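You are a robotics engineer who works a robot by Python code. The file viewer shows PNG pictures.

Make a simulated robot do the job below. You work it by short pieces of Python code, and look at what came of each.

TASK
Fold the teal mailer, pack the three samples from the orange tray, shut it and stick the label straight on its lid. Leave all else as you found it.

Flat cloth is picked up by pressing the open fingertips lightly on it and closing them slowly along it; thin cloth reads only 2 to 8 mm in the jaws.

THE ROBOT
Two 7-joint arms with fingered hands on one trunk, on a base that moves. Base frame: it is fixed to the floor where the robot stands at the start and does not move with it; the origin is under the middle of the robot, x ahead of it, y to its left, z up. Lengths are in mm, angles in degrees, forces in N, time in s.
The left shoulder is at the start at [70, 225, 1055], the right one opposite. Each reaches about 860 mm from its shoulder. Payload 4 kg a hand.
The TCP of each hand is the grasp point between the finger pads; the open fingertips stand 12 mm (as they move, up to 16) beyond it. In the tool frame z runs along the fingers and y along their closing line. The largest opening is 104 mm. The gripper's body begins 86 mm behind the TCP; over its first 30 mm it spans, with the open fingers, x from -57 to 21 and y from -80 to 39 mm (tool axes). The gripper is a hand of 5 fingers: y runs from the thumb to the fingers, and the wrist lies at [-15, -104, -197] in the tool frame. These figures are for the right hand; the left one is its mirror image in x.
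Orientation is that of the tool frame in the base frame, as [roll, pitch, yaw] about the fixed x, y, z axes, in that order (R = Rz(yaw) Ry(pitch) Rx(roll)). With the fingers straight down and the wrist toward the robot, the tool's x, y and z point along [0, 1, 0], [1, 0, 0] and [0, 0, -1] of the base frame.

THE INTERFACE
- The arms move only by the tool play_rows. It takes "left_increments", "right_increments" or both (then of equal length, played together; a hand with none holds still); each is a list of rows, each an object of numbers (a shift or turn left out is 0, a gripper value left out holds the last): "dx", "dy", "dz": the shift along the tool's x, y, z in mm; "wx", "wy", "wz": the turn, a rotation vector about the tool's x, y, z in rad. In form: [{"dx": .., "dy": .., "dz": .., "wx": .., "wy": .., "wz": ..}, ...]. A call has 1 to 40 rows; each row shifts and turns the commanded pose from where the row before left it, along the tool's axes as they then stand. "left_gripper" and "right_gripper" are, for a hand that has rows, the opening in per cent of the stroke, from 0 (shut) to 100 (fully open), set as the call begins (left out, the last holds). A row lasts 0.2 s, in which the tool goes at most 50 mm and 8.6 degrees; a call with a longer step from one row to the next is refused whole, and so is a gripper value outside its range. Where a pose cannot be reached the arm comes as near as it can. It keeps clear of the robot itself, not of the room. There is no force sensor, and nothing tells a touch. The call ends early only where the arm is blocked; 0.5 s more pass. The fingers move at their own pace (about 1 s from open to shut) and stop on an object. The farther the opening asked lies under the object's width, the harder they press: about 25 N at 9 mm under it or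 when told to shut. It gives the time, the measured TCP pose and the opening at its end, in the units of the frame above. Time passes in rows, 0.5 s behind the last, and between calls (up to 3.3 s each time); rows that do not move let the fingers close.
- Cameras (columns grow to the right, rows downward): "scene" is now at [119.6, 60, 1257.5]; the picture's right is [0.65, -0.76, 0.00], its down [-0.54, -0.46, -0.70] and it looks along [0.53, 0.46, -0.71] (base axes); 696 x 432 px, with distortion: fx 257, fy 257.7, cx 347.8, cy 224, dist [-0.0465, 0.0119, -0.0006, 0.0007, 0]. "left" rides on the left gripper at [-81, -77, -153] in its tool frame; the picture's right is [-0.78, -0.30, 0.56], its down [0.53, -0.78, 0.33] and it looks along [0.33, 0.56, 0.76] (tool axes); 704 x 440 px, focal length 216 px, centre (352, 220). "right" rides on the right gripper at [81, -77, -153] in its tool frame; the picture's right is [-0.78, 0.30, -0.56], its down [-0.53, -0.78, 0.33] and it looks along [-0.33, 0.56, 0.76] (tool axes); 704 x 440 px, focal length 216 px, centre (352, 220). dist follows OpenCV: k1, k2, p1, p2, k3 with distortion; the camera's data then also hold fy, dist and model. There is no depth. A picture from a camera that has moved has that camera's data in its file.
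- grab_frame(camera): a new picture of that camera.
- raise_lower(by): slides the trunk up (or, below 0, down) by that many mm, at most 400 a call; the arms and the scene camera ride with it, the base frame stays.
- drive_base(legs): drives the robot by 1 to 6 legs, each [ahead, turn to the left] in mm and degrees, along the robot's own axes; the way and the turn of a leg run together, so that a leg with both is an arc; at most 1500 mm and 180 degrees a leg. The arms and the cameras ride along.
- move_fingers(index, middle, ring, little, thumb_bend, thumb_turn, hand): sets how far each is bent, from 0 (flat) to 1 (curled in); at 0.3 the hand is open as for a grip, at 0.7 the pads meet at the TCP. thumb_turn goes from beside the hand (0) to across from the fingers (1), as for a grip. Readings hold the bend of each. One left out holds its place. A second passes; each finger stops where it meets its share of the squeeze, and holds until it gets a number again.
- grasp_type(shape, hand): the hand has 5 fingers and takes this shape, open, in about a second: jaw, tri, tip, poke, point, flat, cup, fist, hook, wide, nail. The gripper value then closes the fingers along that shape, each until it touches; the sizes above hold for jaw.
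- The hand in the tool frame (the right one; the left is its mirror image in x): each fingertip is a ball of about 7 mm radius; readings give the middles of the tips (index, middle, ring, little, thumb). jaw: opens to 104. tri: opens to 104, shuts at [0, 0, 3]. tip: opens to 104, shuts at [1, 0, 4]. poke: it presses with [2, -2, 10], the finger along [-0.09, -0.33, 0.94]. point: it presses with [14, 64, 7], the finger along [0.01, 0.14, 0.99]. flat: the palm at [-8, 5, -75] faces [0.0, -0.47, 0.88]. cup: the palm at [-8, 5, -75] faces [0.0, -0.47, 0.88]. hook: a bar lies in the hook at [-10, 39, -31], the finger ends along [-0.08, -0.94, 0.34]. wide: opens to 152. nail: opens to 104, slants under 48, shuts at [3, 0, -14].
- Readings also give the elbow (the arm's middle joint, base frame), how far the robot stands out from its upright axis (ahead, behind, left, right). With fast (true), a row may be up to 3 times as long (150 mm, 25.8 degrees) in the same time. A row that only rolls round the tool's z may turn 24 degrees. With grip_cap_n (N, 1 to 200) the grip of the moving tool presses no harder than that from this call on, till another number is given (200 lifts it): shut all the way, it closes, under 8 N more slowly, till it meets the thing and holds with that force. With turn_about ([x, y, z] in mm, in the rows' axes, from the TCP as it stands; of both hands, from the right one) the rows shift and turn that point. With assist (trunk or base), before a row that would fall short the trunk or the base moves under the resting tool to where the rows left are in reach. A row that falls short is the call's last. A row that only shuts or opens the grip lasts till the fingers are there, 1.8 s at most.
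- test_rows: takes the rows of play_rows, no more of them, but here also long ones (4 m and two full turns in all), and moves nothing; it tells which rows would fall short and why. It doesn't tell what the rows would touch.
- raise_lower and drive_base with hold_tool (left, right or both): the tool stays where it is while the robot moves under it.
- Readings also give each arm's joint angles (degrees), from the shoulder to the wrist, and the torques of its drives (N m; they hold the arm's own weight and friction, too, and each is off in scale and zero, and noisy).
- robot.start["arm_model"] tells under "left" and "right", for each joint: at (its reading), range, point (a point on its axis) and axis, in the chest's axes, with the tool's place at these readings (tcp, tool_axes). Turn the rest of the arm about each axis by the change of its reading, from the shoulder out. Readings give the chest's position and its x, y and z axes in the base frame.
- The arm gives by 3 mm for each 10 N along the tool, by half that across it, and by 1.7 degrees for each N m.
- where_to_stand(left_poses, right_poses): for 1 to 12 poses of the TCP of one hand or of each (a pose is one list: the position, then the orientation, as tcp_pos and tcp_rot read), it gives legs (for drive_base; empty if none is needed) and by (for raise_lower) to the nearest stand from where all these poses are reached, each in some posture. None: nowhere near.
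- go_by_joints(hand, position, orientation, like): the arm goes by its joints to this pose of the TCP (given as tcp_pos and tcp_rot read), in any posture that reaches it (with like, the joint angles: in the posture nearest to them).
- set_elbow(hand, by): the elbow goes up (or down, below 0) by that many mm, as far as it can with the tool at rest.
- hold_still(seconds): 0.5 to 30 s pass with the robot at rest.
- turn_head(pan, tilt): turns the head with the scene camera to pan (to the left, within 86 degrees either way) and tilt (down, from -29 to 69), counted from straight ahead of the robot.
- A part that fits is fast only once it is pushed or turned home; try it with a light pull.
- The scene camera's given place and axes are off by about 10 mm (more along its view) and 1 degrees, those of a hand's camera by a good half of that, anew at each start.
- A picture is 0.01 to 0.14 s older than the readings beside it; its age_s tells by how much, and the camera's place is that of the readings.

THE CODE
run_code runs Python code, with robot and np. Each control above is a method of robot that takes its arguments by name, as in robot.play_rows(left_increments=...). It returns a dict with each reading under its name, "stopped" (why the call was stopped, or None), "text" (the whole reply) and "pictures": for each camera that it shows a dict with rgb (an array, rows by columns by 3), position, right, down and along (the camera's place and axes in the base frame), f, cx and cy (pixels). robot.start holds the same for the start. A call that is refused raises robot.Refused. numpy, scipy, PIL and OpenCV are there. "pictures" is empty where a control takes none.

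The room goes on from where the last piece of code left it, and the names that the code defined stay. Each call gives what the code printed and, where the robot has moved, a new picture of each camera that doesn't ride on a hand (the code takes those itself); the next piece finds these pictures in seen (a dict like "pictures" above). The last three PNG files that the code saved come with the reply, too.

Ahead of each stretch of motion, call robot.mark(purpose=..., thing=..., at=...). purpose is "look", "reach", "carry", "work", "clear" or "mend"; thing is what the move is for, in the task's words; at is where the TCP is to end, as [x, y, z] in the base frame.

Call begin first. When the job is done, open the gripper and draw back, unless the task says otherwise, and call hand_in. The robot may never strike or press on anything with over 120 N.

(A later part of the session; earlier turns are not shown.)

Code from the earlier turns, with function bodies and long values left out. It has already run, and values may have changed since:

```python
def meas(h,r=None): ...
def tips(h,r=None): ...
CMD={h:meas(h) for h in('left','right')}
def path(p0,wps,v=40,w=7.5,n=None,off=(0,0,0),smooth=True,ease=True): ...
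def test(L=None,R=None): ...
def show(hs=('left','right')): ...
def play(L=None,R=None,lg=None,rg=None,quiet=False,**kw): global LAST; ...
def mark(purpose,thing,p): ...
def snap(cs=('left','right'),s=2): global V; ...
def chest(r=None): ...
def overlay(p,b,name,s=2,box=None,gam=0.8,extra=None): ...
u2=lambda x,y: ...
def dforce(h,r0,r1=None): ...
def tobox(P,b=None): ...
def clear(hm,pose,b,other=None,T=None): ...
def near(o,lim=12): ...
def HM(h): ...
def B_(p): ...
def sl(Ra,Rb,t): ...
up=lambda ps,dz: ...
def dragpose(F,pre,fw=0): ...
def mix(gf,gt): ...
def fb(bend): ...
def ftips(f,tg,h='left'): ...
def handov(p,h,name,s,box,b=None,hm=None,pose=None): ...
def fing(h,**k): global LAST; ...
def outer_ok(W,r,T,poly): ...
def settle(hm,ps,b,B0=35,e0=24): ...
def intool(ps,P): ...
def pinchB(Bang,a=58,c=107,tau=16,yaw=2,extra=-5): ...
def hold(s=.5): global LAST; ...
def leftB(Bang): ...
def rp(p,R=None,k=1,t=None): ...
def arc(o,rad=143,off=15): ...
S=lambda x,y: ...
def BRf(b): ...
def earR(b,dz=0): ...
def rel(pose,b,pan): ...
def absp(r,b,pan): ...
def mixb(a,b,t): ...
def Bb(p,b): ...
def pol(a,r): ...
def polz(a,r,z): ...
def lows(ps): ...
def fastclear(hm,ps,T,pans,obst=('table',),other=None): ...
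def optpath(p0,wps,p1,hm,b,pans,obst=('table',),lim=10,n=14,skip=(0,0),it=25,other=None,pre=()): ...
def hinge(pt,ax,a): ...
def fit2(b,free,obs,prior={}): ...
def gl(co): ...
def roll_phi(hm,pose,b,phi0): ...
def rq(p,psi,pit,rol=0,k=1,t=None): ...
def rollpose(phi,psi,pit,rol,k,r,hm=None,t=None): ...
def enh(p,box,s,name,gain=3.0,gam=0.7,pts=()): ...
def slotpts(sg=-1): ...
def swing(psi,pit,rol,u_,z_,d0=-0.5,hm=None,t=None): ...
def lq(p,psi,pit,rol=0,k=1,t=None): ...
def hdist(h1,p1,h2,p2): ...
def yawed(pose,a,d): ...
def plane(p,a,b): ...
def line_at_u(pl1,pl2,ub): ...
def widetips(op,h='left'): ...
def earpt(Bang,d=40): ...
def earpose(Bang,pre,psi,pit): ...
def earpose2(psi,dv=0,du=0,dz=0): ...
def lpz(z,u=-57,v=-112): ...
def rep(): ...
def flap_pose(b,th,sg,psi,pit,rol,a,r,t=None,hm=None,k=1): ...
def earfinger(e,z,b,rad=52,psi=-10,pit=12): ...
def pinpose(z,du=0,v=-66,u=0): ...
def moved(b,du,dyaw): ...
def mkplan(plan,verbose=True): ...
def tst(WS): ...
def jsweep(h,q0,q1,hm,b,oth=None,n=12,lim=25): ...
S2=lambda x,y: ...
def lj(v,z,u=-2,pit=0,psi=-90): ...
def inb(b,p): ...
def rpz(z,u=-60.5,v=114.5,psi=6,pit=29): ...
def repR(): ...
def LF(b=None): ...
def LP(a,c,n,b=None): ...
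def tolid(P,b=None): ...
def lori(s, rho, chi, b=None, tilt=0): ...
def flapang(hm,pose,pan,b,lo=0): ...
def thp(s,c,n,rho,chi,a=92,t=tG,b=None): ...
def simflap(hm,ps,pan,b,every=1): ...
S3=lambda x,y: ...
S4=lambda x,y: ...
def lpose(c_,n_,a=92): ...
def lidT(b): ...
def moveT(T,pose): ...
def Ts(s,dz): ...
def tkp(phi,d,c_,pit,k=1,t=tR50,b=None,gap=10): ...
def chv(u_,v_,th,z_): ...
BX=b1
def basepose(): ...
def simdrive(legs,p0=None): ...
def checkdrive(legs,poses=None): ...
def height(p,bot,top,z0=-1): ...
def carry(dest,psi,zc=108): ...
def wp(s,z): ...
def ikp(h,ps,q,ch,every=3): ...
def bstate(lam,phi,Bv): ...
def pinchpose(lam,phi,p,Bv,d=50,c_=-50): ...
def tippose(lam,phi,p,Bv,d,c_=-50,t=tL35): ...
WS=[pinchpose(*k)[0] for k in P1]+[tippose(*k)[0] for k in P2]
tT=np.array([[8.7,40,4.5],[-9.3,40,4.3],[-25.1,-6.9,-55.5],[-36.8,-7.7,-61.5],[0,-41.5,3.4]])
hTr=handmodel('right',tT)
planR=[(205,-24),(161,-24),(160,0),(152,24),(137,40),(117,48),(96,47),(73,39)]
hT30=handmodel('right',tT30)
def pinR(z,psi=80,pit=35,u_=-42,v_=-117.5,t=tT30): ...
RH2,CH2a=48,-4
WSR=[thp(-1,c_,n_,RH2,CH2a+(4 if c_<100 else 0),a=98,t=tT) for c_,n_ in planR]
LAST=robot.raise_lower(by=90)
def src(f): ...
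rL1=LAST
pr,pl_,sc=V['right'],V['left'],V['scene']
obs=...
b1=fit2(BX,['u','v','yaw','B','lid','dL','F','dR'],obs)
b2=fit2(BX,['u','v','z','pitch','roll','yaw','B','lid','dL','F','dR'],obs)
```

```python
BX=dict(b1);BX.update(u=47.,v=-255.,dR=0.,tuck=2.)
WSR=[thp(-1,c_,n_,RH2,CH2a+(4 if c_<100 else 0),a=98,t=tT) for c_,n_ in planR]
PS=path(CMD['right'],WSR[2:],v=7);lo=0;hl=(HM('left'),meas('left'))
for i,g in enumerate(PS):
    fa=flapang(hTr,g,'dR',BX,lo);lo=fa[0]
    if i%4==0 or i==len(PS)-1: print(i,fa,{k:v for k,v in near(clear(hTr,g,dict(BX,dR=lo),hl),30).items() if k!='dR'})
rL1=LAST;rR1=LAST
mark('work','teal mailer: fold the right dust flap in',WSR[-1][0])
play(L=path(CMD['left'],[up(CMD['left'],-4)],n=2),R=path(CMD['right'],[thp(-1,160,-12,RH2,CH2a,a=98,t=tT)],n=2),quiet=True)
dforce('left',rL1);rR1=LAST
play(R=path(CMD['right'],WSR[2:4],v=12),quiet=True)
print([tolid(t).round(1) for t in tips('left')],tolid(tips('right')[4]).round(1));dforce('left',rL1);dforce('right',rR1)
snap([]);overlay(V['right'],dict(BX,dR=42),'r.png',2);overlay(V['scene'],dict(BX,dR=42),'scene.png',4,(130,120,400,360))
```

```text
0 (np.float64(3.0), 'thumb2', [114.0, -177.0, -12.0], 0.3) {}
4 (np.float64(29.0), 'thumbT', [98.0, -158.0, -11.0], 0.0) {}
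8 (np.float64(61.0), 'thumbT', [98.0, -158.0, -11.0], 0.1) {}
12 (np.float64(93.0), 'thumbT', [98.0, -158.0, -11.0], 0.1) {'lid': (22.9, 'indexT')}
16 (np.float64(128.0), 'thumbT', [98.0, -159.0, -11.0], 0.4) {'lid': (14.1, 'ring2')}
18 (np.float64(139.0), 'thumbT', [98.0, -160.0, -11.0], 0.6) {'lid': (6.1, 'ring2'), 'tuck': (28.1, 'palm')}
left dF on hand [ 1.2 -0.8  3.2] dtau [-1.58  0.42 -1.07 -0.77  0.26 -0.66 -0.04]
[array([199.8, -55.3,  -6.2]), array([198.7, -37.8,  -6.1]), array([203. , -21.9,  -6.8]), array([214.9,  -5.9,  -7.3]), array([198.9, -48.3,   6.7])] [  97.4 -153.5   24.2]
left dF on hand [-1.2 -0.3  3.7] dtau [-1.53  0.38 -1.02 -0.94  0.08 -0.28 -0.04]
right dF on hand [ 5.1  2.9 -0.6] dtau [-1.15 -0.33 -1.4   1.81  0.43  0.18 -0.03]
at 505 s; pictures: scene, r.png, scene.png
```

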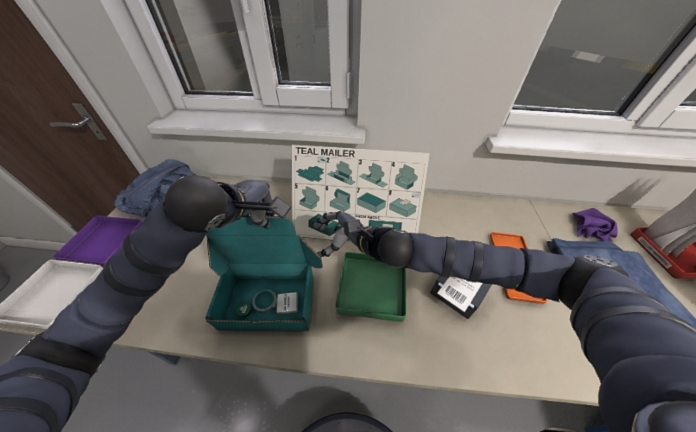

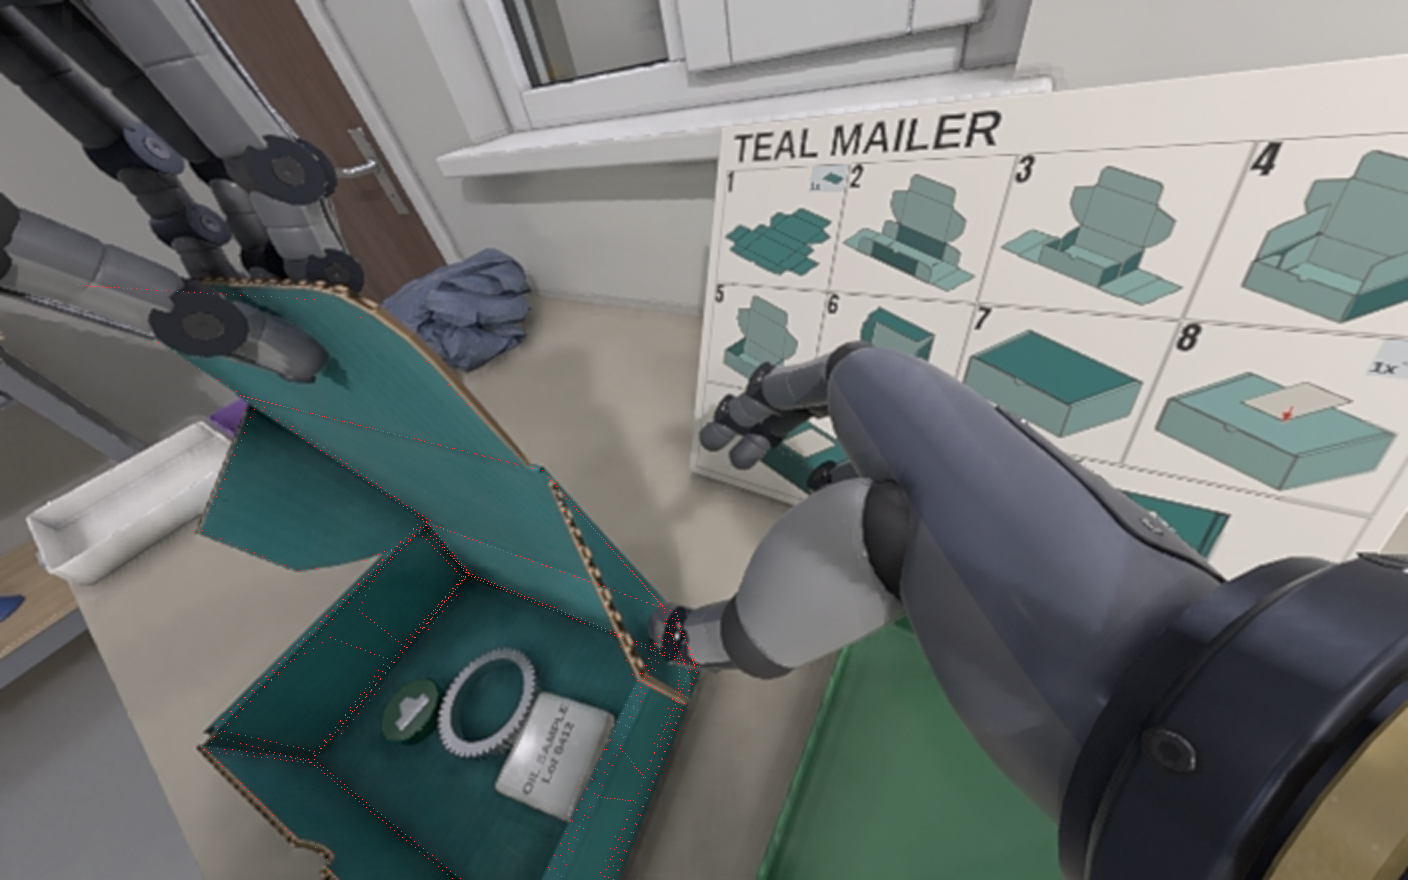

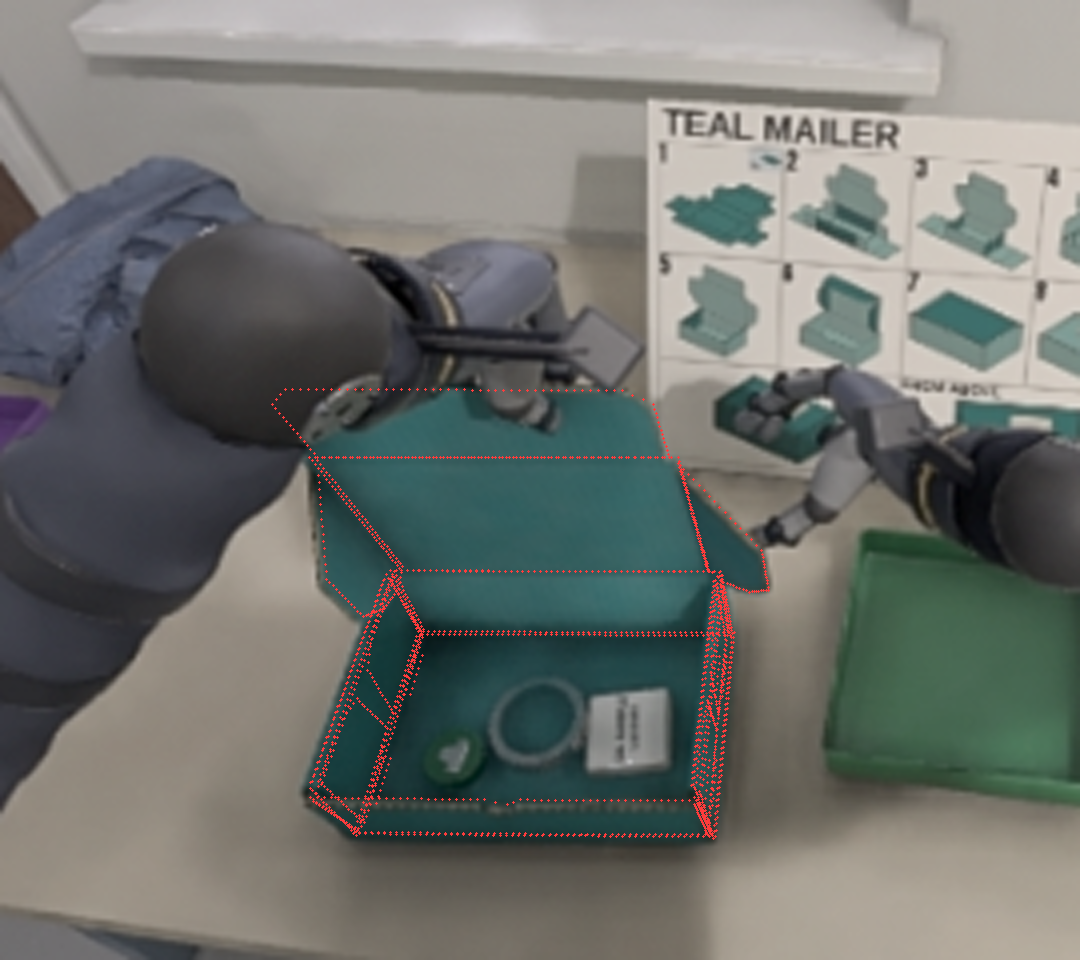

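```python
play(R=path(CMD['right'],WSR[4:],v=13),quiet=True)
print([tolid(t).round(1) for t in tips('left')],[tolid(t).round(1) for t in tips('right')],tolid(meas('right')[0]).round(1));dforce('left',rL1);dforce('right',rR1)
snap([]);overlay(V['right'],dict(BX,dR=139),'r.png',2);overlay(V['scene'],dict(BX,dR=139),'scene.png',4,(130,120,400,360))
```

```text
[array([199.8, -54.6,  -6.8]), array([198.6, -38.1,  -6.3]), array([202. , -22.5,  -7.5]), array([214.9,  -6.1,  -7.5]), array([199.2, -48.4,   6.5])] [array([104. , -73.1, -43.7]), array([ 90.8, -84.7, -43.2]), array([ 118. , -139.1,    3.7]), array([ 114.8, -151.6,    4.8]), array([ 98.7, -79.1,  38.7])] [100.5 -81.4  -2.9]
left dF on hand [-0.5 -0.4  4.4] dtau [-2.09  0.54 -1.06 -1.09  0.26 -0.45 -0.03]
right dF on hand [-1.2 -4.   0.8] dtau [ 0.02 -2.11 -0.13  0.67 -0.29 -0.01  0.11]
at 507 s; pictures: scene, r.png, scene.png
```

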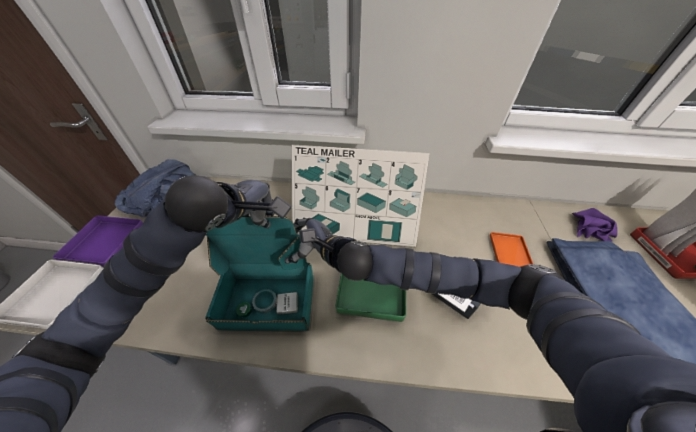

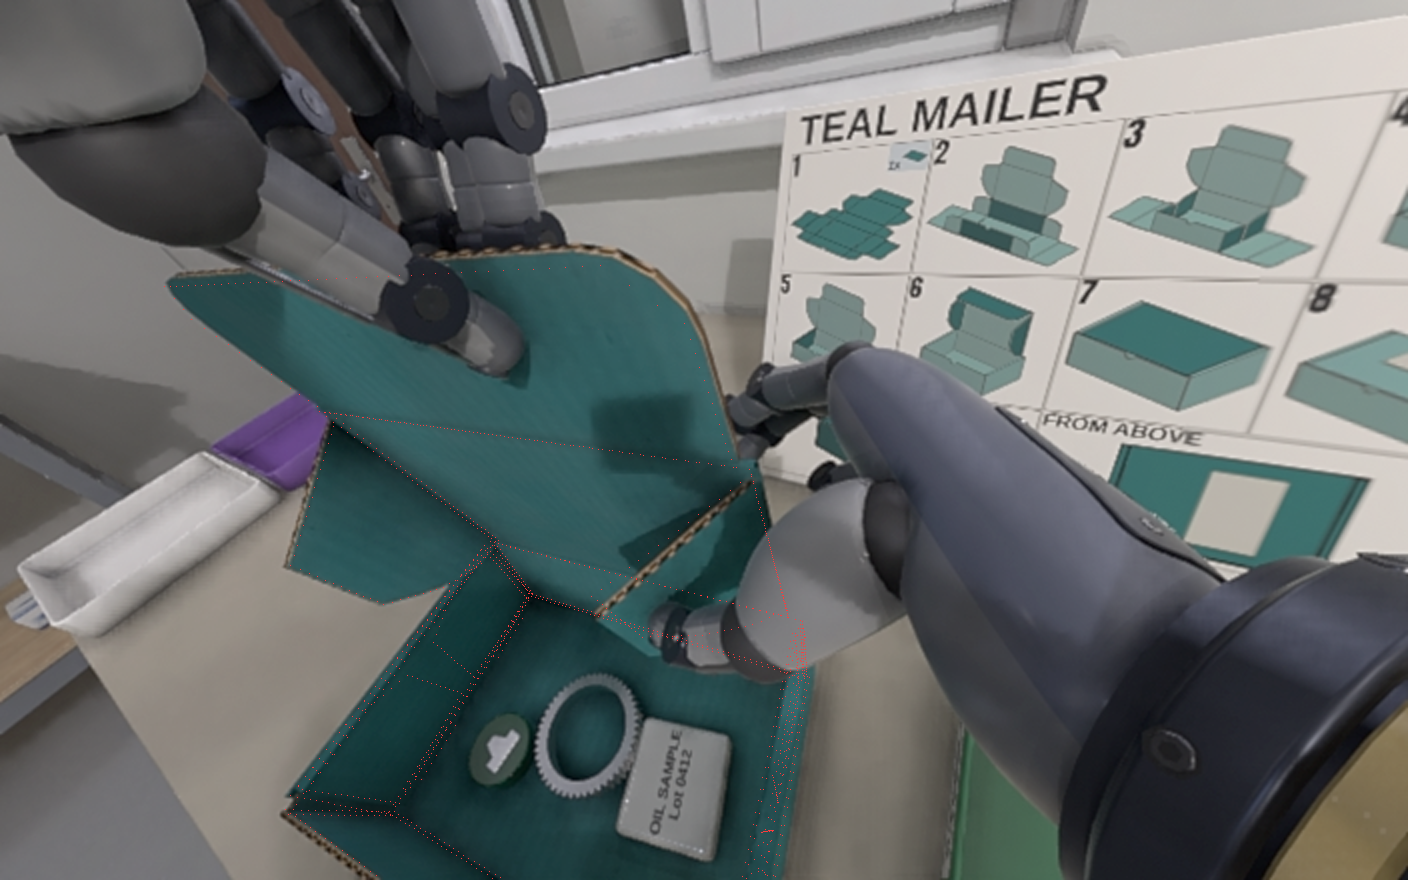

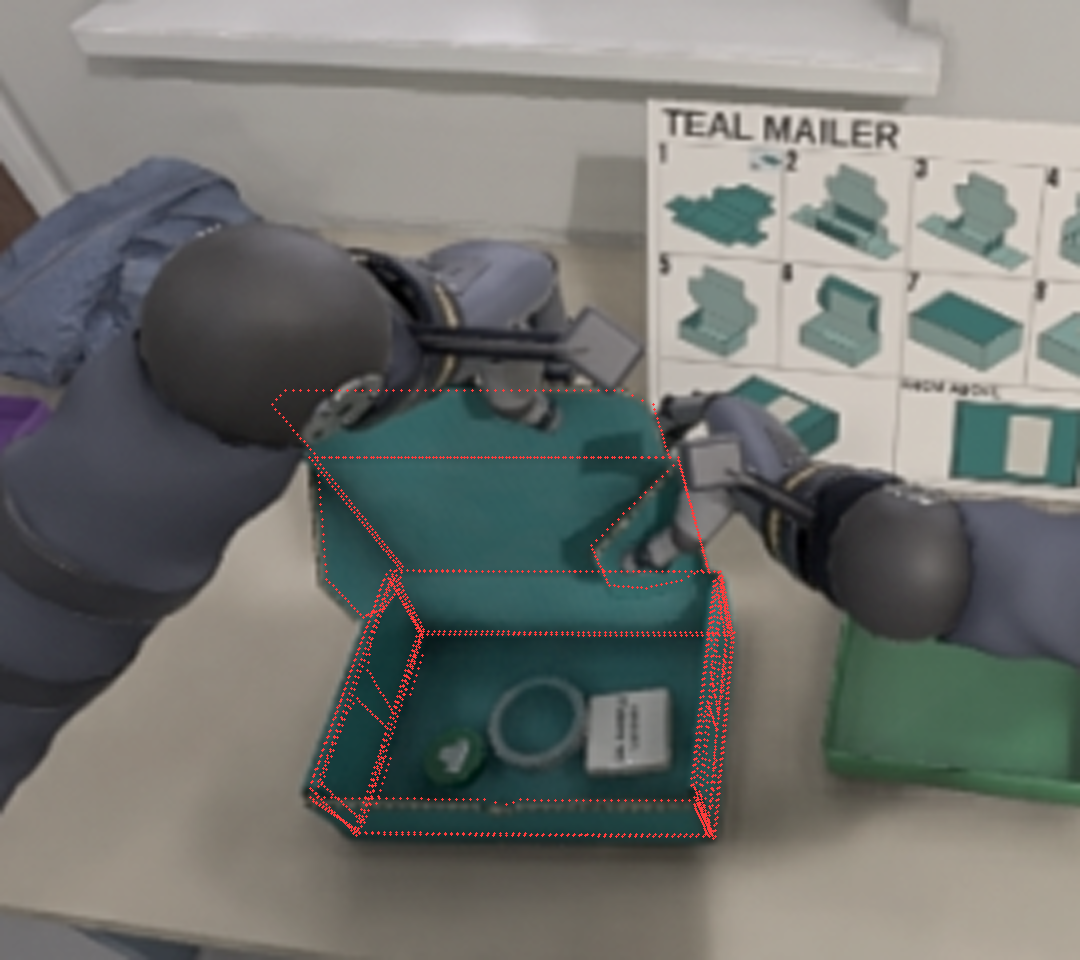

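```python
sq=(CMD['right'][0]+LF()[1]@np.array([0,1.5,2.8]),CMD['right'][1])
play(R=[sq]*7,rg=0,grip_cap_n=12,quiet=True)
print(LAST['time_s'],LAST['right_opening'],LAST['right_bend'],[tolid(t).round(1) for t in tips('left')],[tolid(t).round(1) for t in tips('right')],tolid(meas('right')[0]).round(1));dforce('left',rL1);dforce('right',rR1)
snap([]);overlay(V['right'],dict(BX,dR=175),'r.png',2);overlay(V['scene'],dict(BX,dR=175),'scene.png',4,(130,120,400,360))
```

```text
508.5 31.9 [0.66, 0.66, 0.95, 0.96, 0.49, 1.0] [array([199.7, -54.6,  -6.7]), array([198.5, -38.1,  -6.3]), array([202.2, -21.5,  -8.8]), array([214.8,  -6.1,  -7.5]), array([199.1, -48.4,   6.6])] [array([105.4, -71.2,  -9. ]), array([ 91.9, -83.4,  -9.4]), array([ 119.1, -138.1,    8.1]), array([ 115.8, -150.5,    9.3]), array([ 98. , -78.1,  42.2])] [101.4 -80.4   1.5]
left dF on hand [ 0.5 -0.6  3.7] dtau [-1.75  0.37 -1.   -1.04  0.27 -0.6  -0.03]
right dF on hand [ 0.3 -1.9  0.5] dtau [-0.42 -1.48 -0.5   0.77 -0.1   0.    0.1 ]
at 509 s; pictures: scene, r.png, scene.png
```

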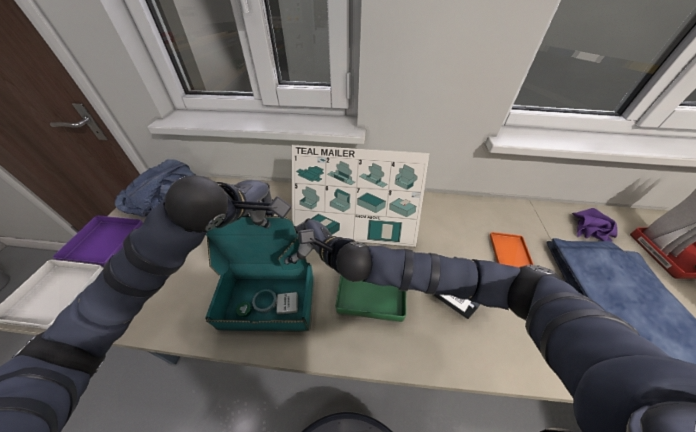

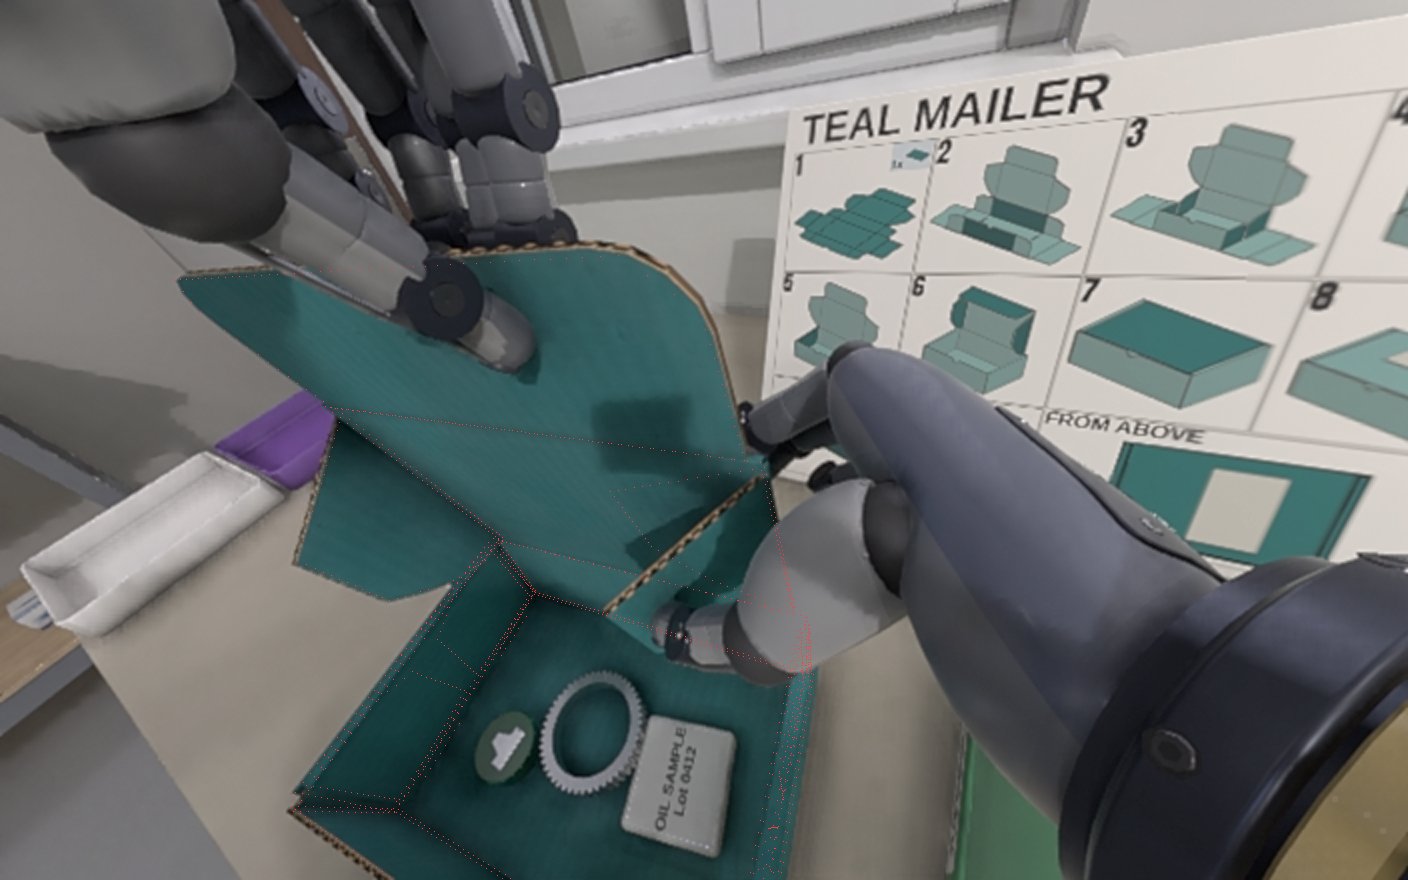

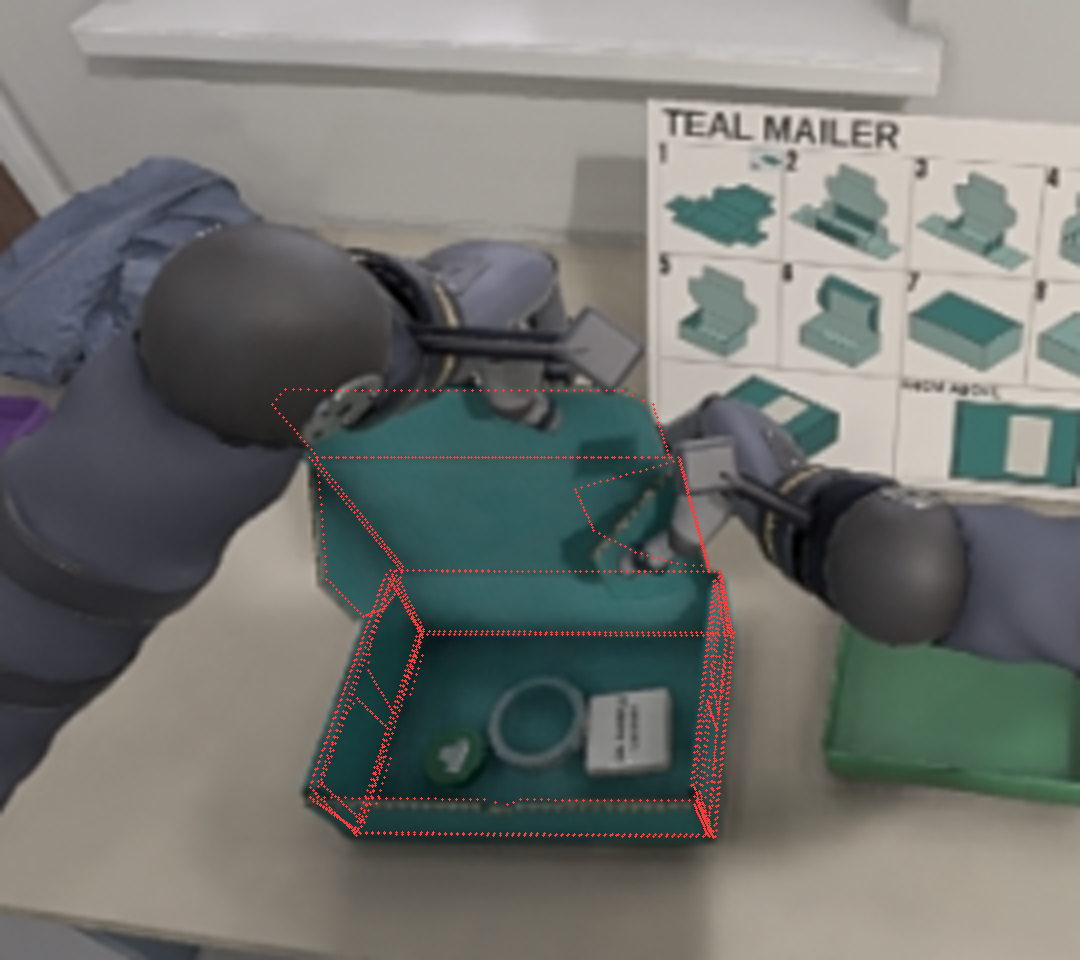

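```python
r=robot.grab_frame(camera='right');print(r['text'][:1500])
snap([]);overlay(V['right'],dict(BX,dR=175),'r.png',2)
```

```text
taken
at 509 s; pictures: r.png
```

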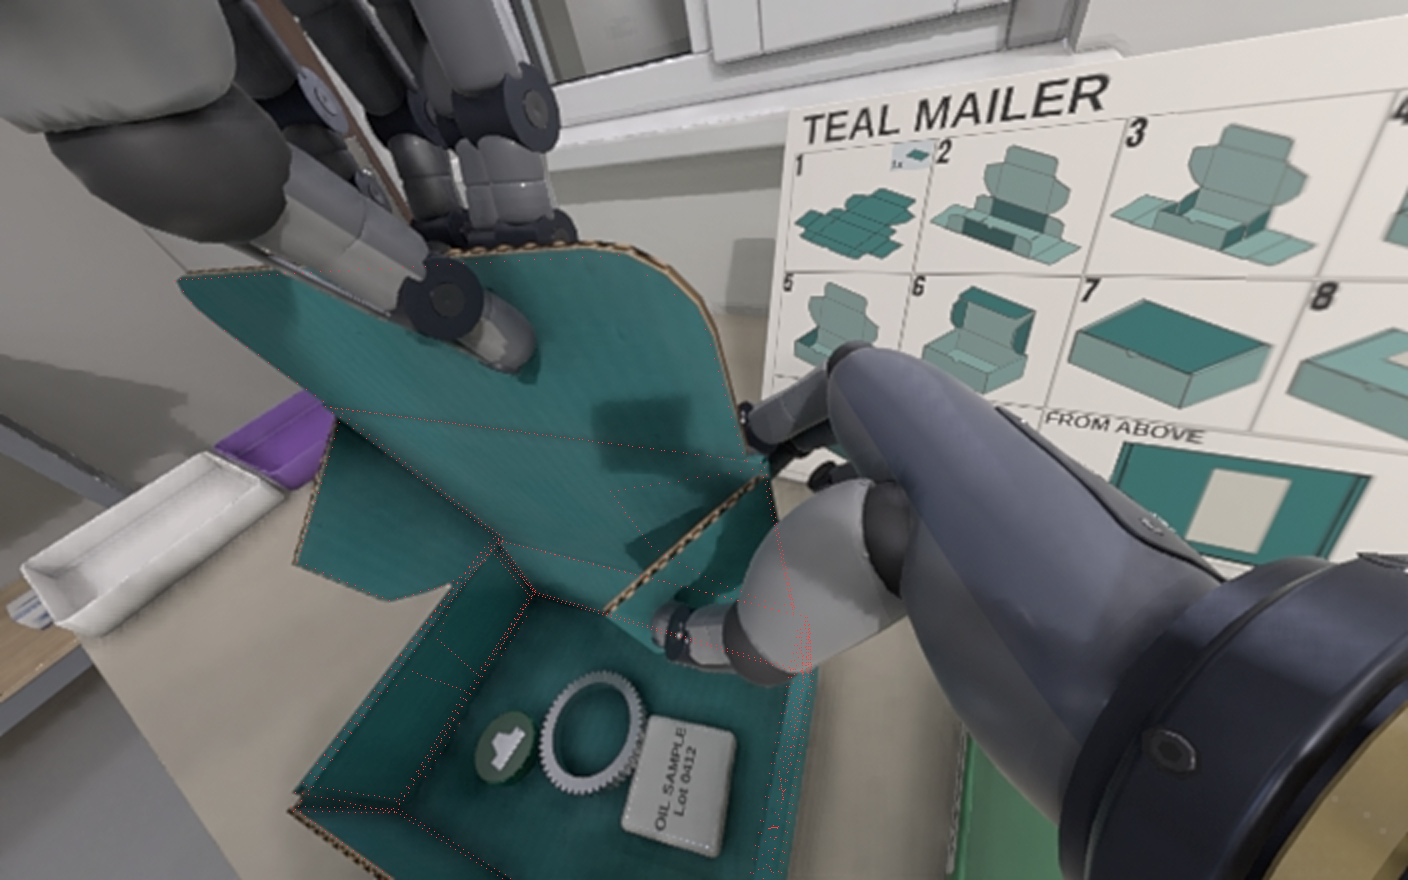

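```python
play(R=[sq]*4,rg=0,grip_cap_n=24,quiet=True)
print(LAST['time_s'],LAST['right_opening'],LAST['right_bend'],[tolid(t).round(1) for t in tips('left')],[tolid(t).round(1) for t in tips('right')],tolid(meas('right')[0]).round(1));dforce('left',rL1);dforce('right',rR1)
snap([]);overlay(V['right'],dict(BX,dR=175),'r.png',2)
```

```text
509.9 0.7 [0.72, 0.72, 1.0, 1.0, 0.59, 1.0] [array([200. , -54.2,  -5.3]), array([198.8, -37.7,  -4.9]), array([203.2, -21.8,  -6.5]), array([214.1,  -5.6,  -7.5]), array([199.3, -49.4,   7.2])] [array([ 1.063e+02, -7.210e+01,  1.000e-01]), array([ 93.2, -82.9,  -0.4]), array([ 126.1, -144.1,    5.4]), array([ 121.1, -155.3,    4.8]), array([100.5, -77.5,  17.1])] [101.9 -79.5  -2.2]
left dF on hand [-3.2 -3.   4.2] dtau [-1.22  1.29 -0.42 -2.02 -0.63 -0.57  0.  ]
right dF on hand [ 7.2 -0.5  2.6] dtau [-3.17 -3.11 -3.8   2.68  0.87  0.27 -0.17]
at 510 s; pictures: scene, r.png
```

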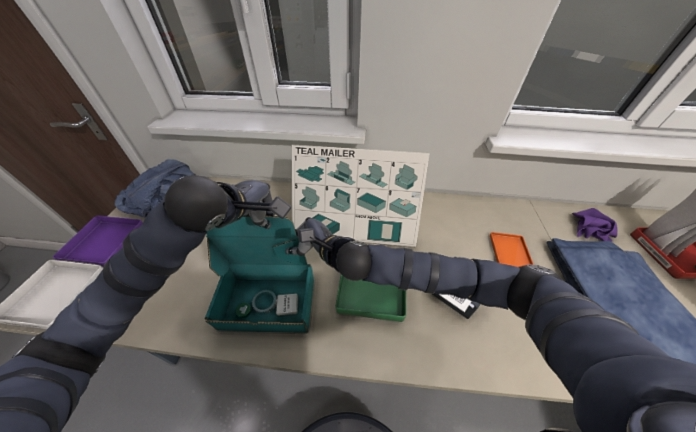

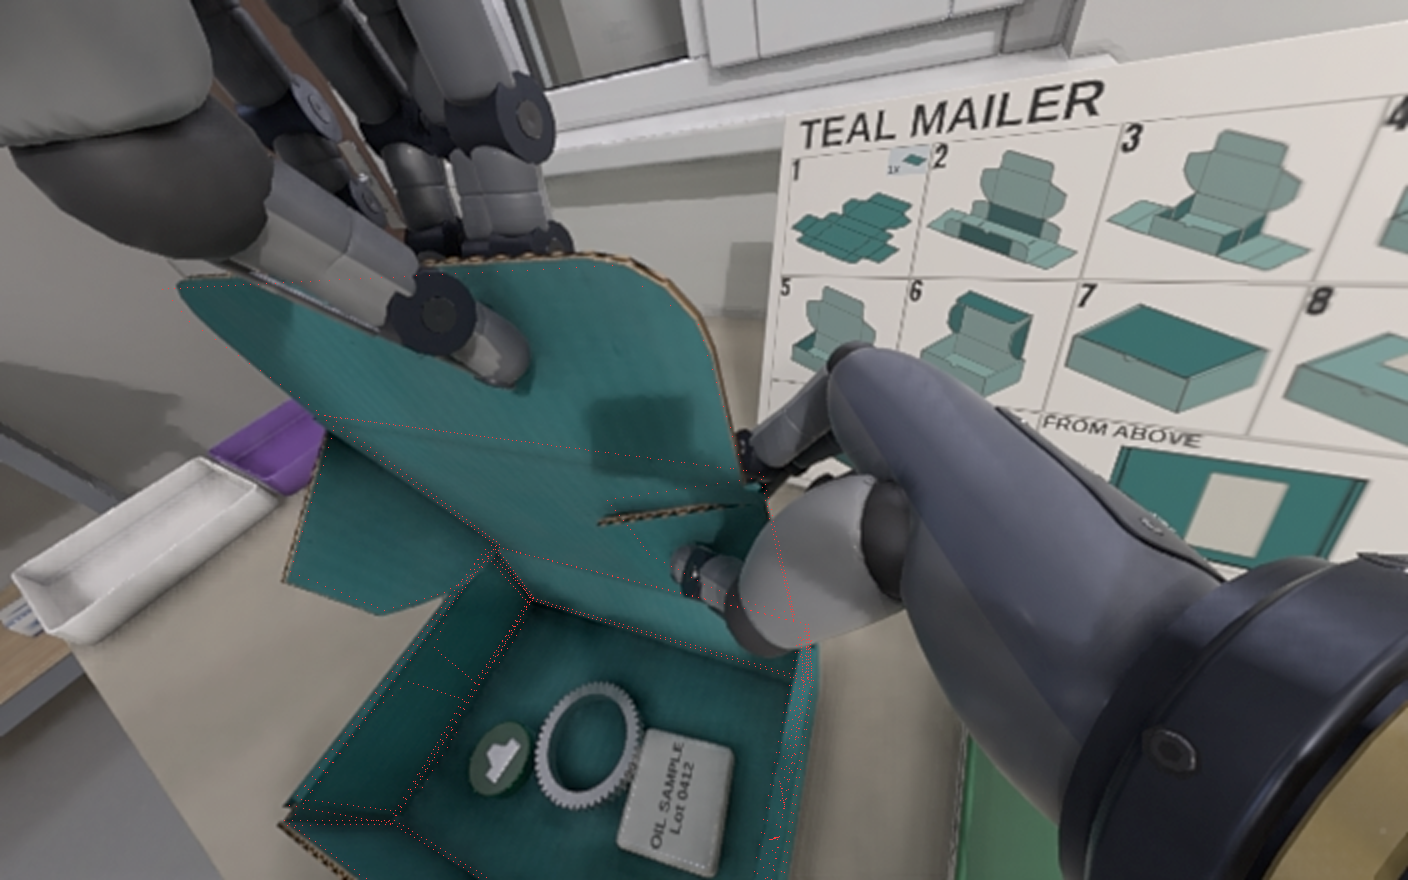

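```python
pin=pinR(84,88,50,-55,-118)
outs=[thp(-1,96,46,RH2,0,a=99,t=tT),thp(-1,125,47,RH2,0,a=100,t=tT),thp(-1,165,50,RH2,0,a=100,t=tT)]
PO=path(sq,outs,v=25)
PP=path(outs[-1],[(B_((-15,-190,140)),sl(outs[-1][1],pin[1],.6)),up(pin,22),up(pin,4)],v=32)
b_=dict(BX,dR=103);hl=(HM('left'),meas('left'))
for g in PO: print('o',{k:v for k,v in near(clear(hTr,g,b_,hl),20).items()})
for g in PP: print('p',tobox(g[0]).round(),near(clear(hTr,g,b_,hl),25),near(clear(hT30,g,b_,hl),25))
q=ikp('right',PO+PP,LAST['right_joint angles'],chest(),1)
test(R=PO+PP)
```

```text
o {'lid': (17.1, 'ring2'), 'dR': (-8.6, 'thumb3')}
o {'dR': (3.8, 'thumbT')}
o {}
o {}
o {}
p [  52. -174.  174.] {} {}
p [  40. -182.  170.] {} {}
p [  29. -188.  166.] {} {}
p [  19. -190.  161.] {} {}
p [   8. -192.  155.] {} {}
p [  -2. -191.  149.] {} {}
p [ -12. -190.  142.] {} {}
p [ -23. -186.  135.] {} {}
p [ -35. -172.  127.] {} {}
p [ -46. -154.  117.] {} {}
p [ -54. -141.  104.] {} {}
p [ -56. -136.   86.] {'green': (24.2, 'thumb2')} {'F': (24.7, 'indexT'), 'eFR': (19.0, 'middleT'), 'oR': (16.4, 'indexT'), 'sR': (16.2, 'indexT'), 'iR': (16.5, 'indexT')}
p [ -56. -136.   73.] {'eFR': (21.2, 'middleT'), 'oR': (20.0, 'middleT'), 'sR': (17.4, 'middleT'), 'iR': (17.4, 'middleT'), 'green': (18.6, 'thumb2')} {'F': (15.9, 'indexT'), 'eFR': (6.6, 'middleT'), 'oR': (4.2, 'indexT'), 'sR': (3.8, 'indexT'), 'iR': (4.5, 'indexT')}
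   (0, [46, 29, -75, 106, 4, -46, 112], 0.0, [-24, -815, 278])
   (1, [44, 33, -72, 109, 5, -45, 110], 0.0, [-34, -836, 276])
   (2, [42, 36, -70, 111, 6, -43, 108], 0.0, [-43, -856, 277])
   (3, [40, 40, -68, 113, 8, -41, 106], 0.0, [-53, -876, 280])
   (4, [38, 41, -66, 114, 9, -41, 104], 0.0, [-60, -883, 279])
   (5, [36, 43, -65, 115, 7, -36, 102], 0.0, [-69, -894, 278])
   (6, [33, 45, -64, 115, 4, -29, 98], 0.0, [-81, -909, 279])
   (7, [31, 47, -63, 114, 0, -21, 95], 0.0, [-92, -920, 279])
   (8, [28, 48, -63, 113, -3, -14, 91], 0.0, [-100, -926, 278])
   (9, [26, 49, -62, 112, -6, -6, 88], 0.0, [-107, -929, 276])
   (10, [25, 49, -61, 110, -9, 1, 84], 0.0, [-112, -930, 273])
   (11, [24, 48, -61, 107, -12, 7, 81], 0.0, [-115, -930, 270])
   (12, [24, 47, -61, 105, -15, 13, 77], 0.0, [-115, -926, 266])
   (13, [24, 45, -63, 103, -18, 18, 73], 0.0, [-112, -915, 258])
   (14, [25, 42, -64, 100, -21, 22, 70], 0.0, [-107, -900, 250])
   (15, [27, 39, -66, 96, -24, 27, 66], 0.0, [-101, -884, 243])
   (16, [27, 36, -66, 91, -27, 32, 63], 0.0, [-99, -871, 236])
   (17, [26, 35, -65, 88, -27, 34, 61], 0.0, [-103, -866, 231])
   (17, [26, 35, -65, 88, -27, 34, 61], 0.0, [-103, -866, 231])
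18 rows: every row is in reach
right fingertips at the last pose, as now bent (base frame): [[691.0, -5.0, 854.0], [707.0, 1.0, 854.0], [741.0, -44.0, 893.0], [753.0, -44.0, 897.0], [703.0, -13.0, 842.0]]
at 510 s; pictures: scene
```

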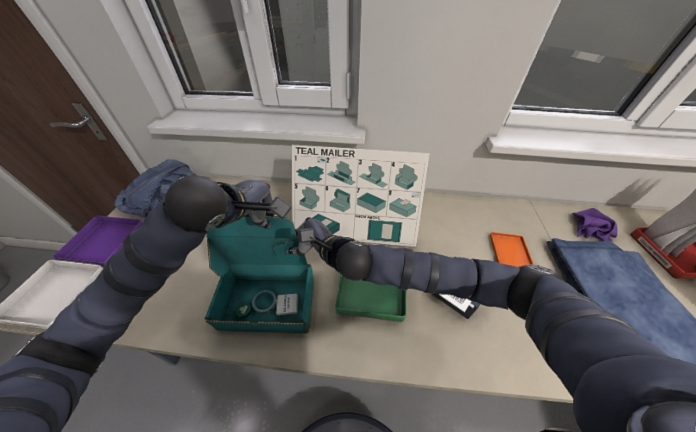

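```python
mark('clear','teal mailer: right dust flap',PP[7][0])
PA=[sq]*3+path(sq,outs+[PP[3],PP[7]],v=24)
play(R=PA,rg=64,quiet=True)
print([tolid(t).round(1) for t in tips('left')]);dforce('left',rL1);show(['right'])
snap([]);overlay(V['right'],dict(BX,dR=103),'r.png',2);overlay(V['left'],dict(BX,dR=103),'l.png',2);overlay(V['scene'],dict(BX,dR=103),'scene.png',4,(130,120,400,360))
```

```text
[array([198.3, -54.6,  -5. ]), array([199.5, -38.5,  -5.9]), array([203.4, -21.1,  -6.5]), array([215.4,  -5.3,  -5.6]), array([199.3, -48.8,   7. ])]
left dF on hand [ 1.1 -1.1  4. ] dtau [-1.83  0.44 -1.23 -1.15  0.25 -0.82 -0.03]
right tcp [  41.7 -442.8  133.7] err [-2.8 -0.8  0.1] rot err [ 0.3 -0.3  0. ] open 68.2 tri elbow [-140. -919.  245.]
   tips [[49.7, -414.9, 162.1], [66.1, -418.2, 155.6], [63.9, -496.4, 155.6], [74.5, -504.6, 155.1], [24.1, -466.2, 102.8]]
   q [16.3, 44.0, -51.2, 105.1, -39.3, 16.5, 97.4] tau [8.39, 4.53, 5.01, 5.1, 0.27, 0.25, 0.11]
at 518 s; pictures: scene, r.png, l.png, scene.png
```

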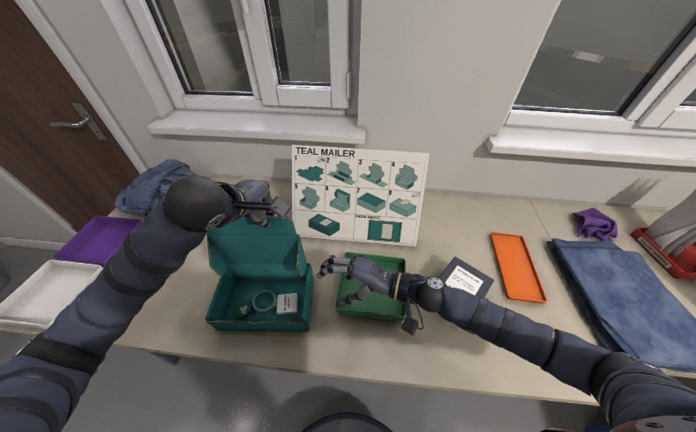

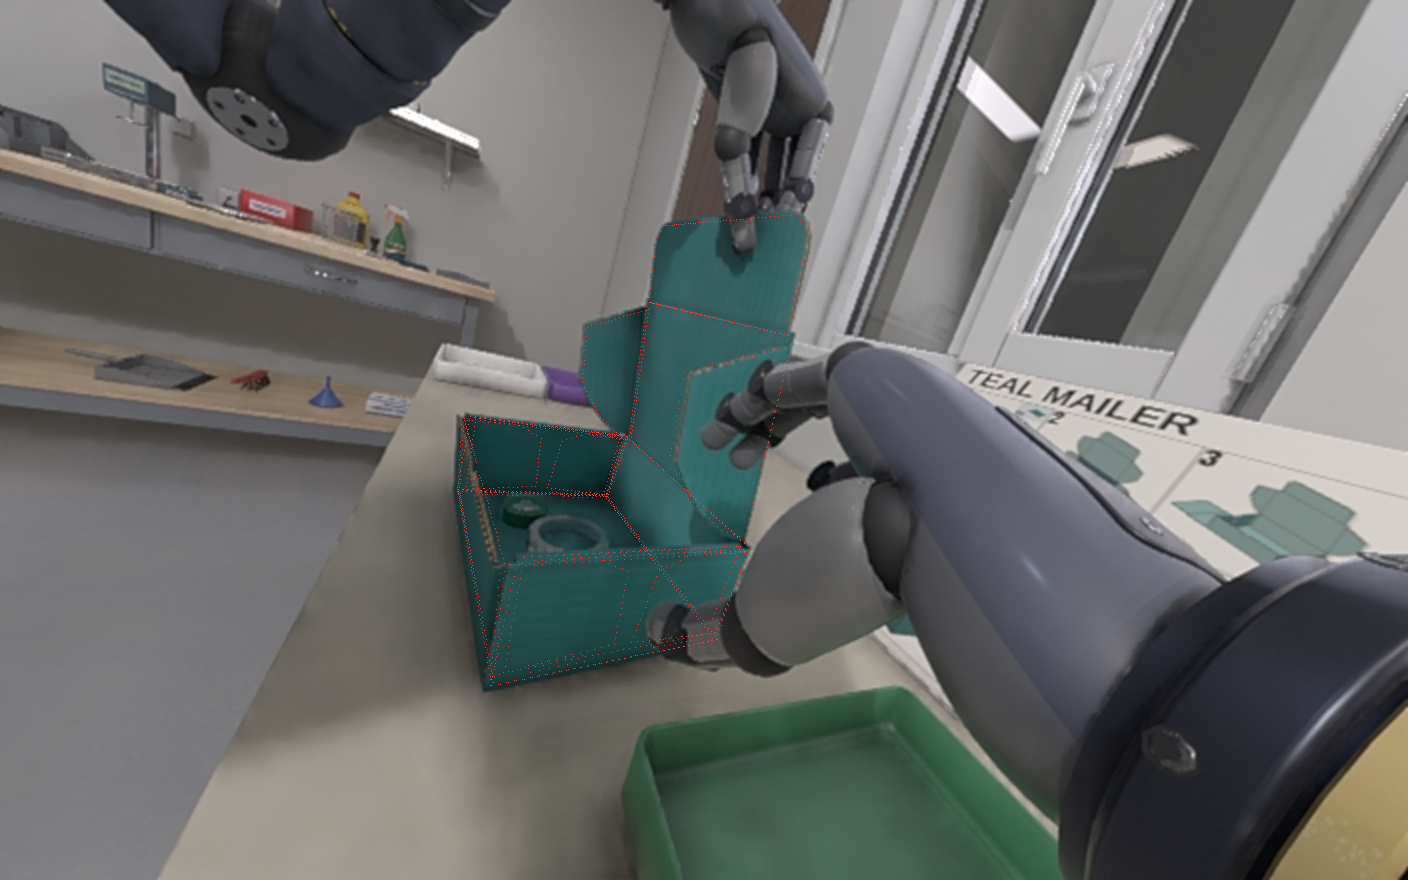

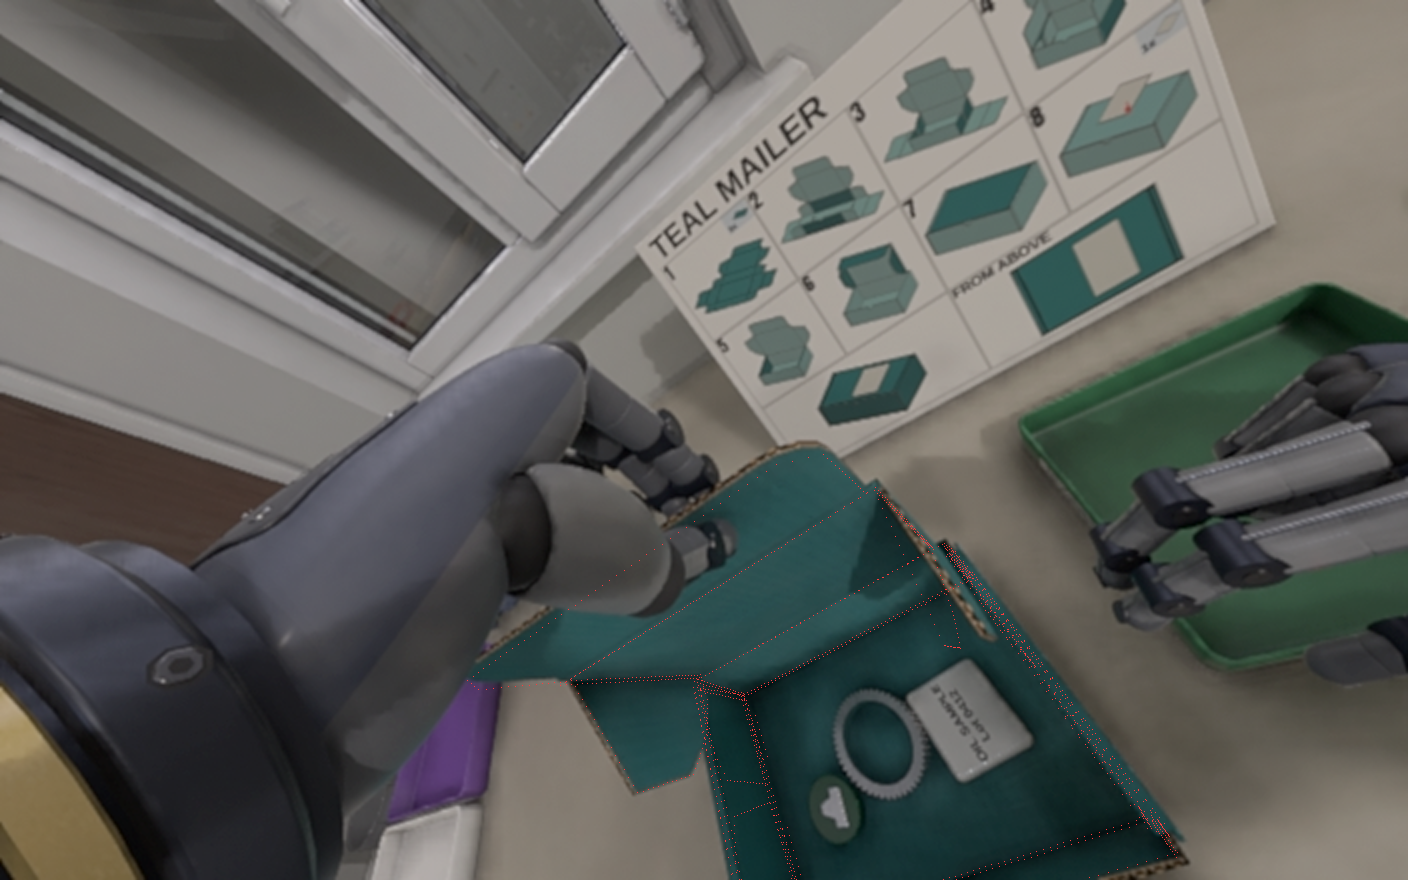

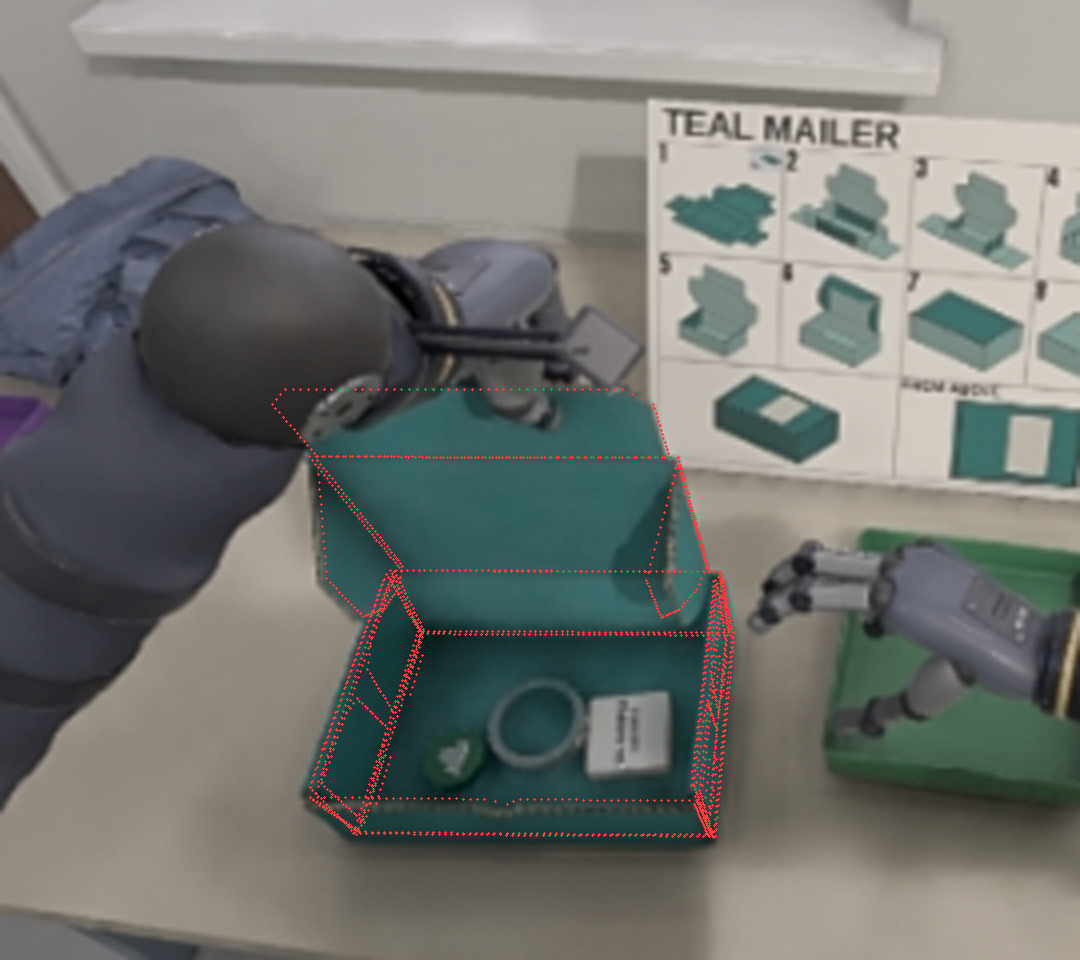

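```python
enh(V['left'],(400,220,620,440),5,'a.png',2.6)
enh(V['right'],(215,130,415,350),5,'b.png',1.8)
enh(V['scene'],(270,215,330,340),8,'c.png',2.2)
```

```text
at 518 s; pictures: a.png, b.png, c.png
```

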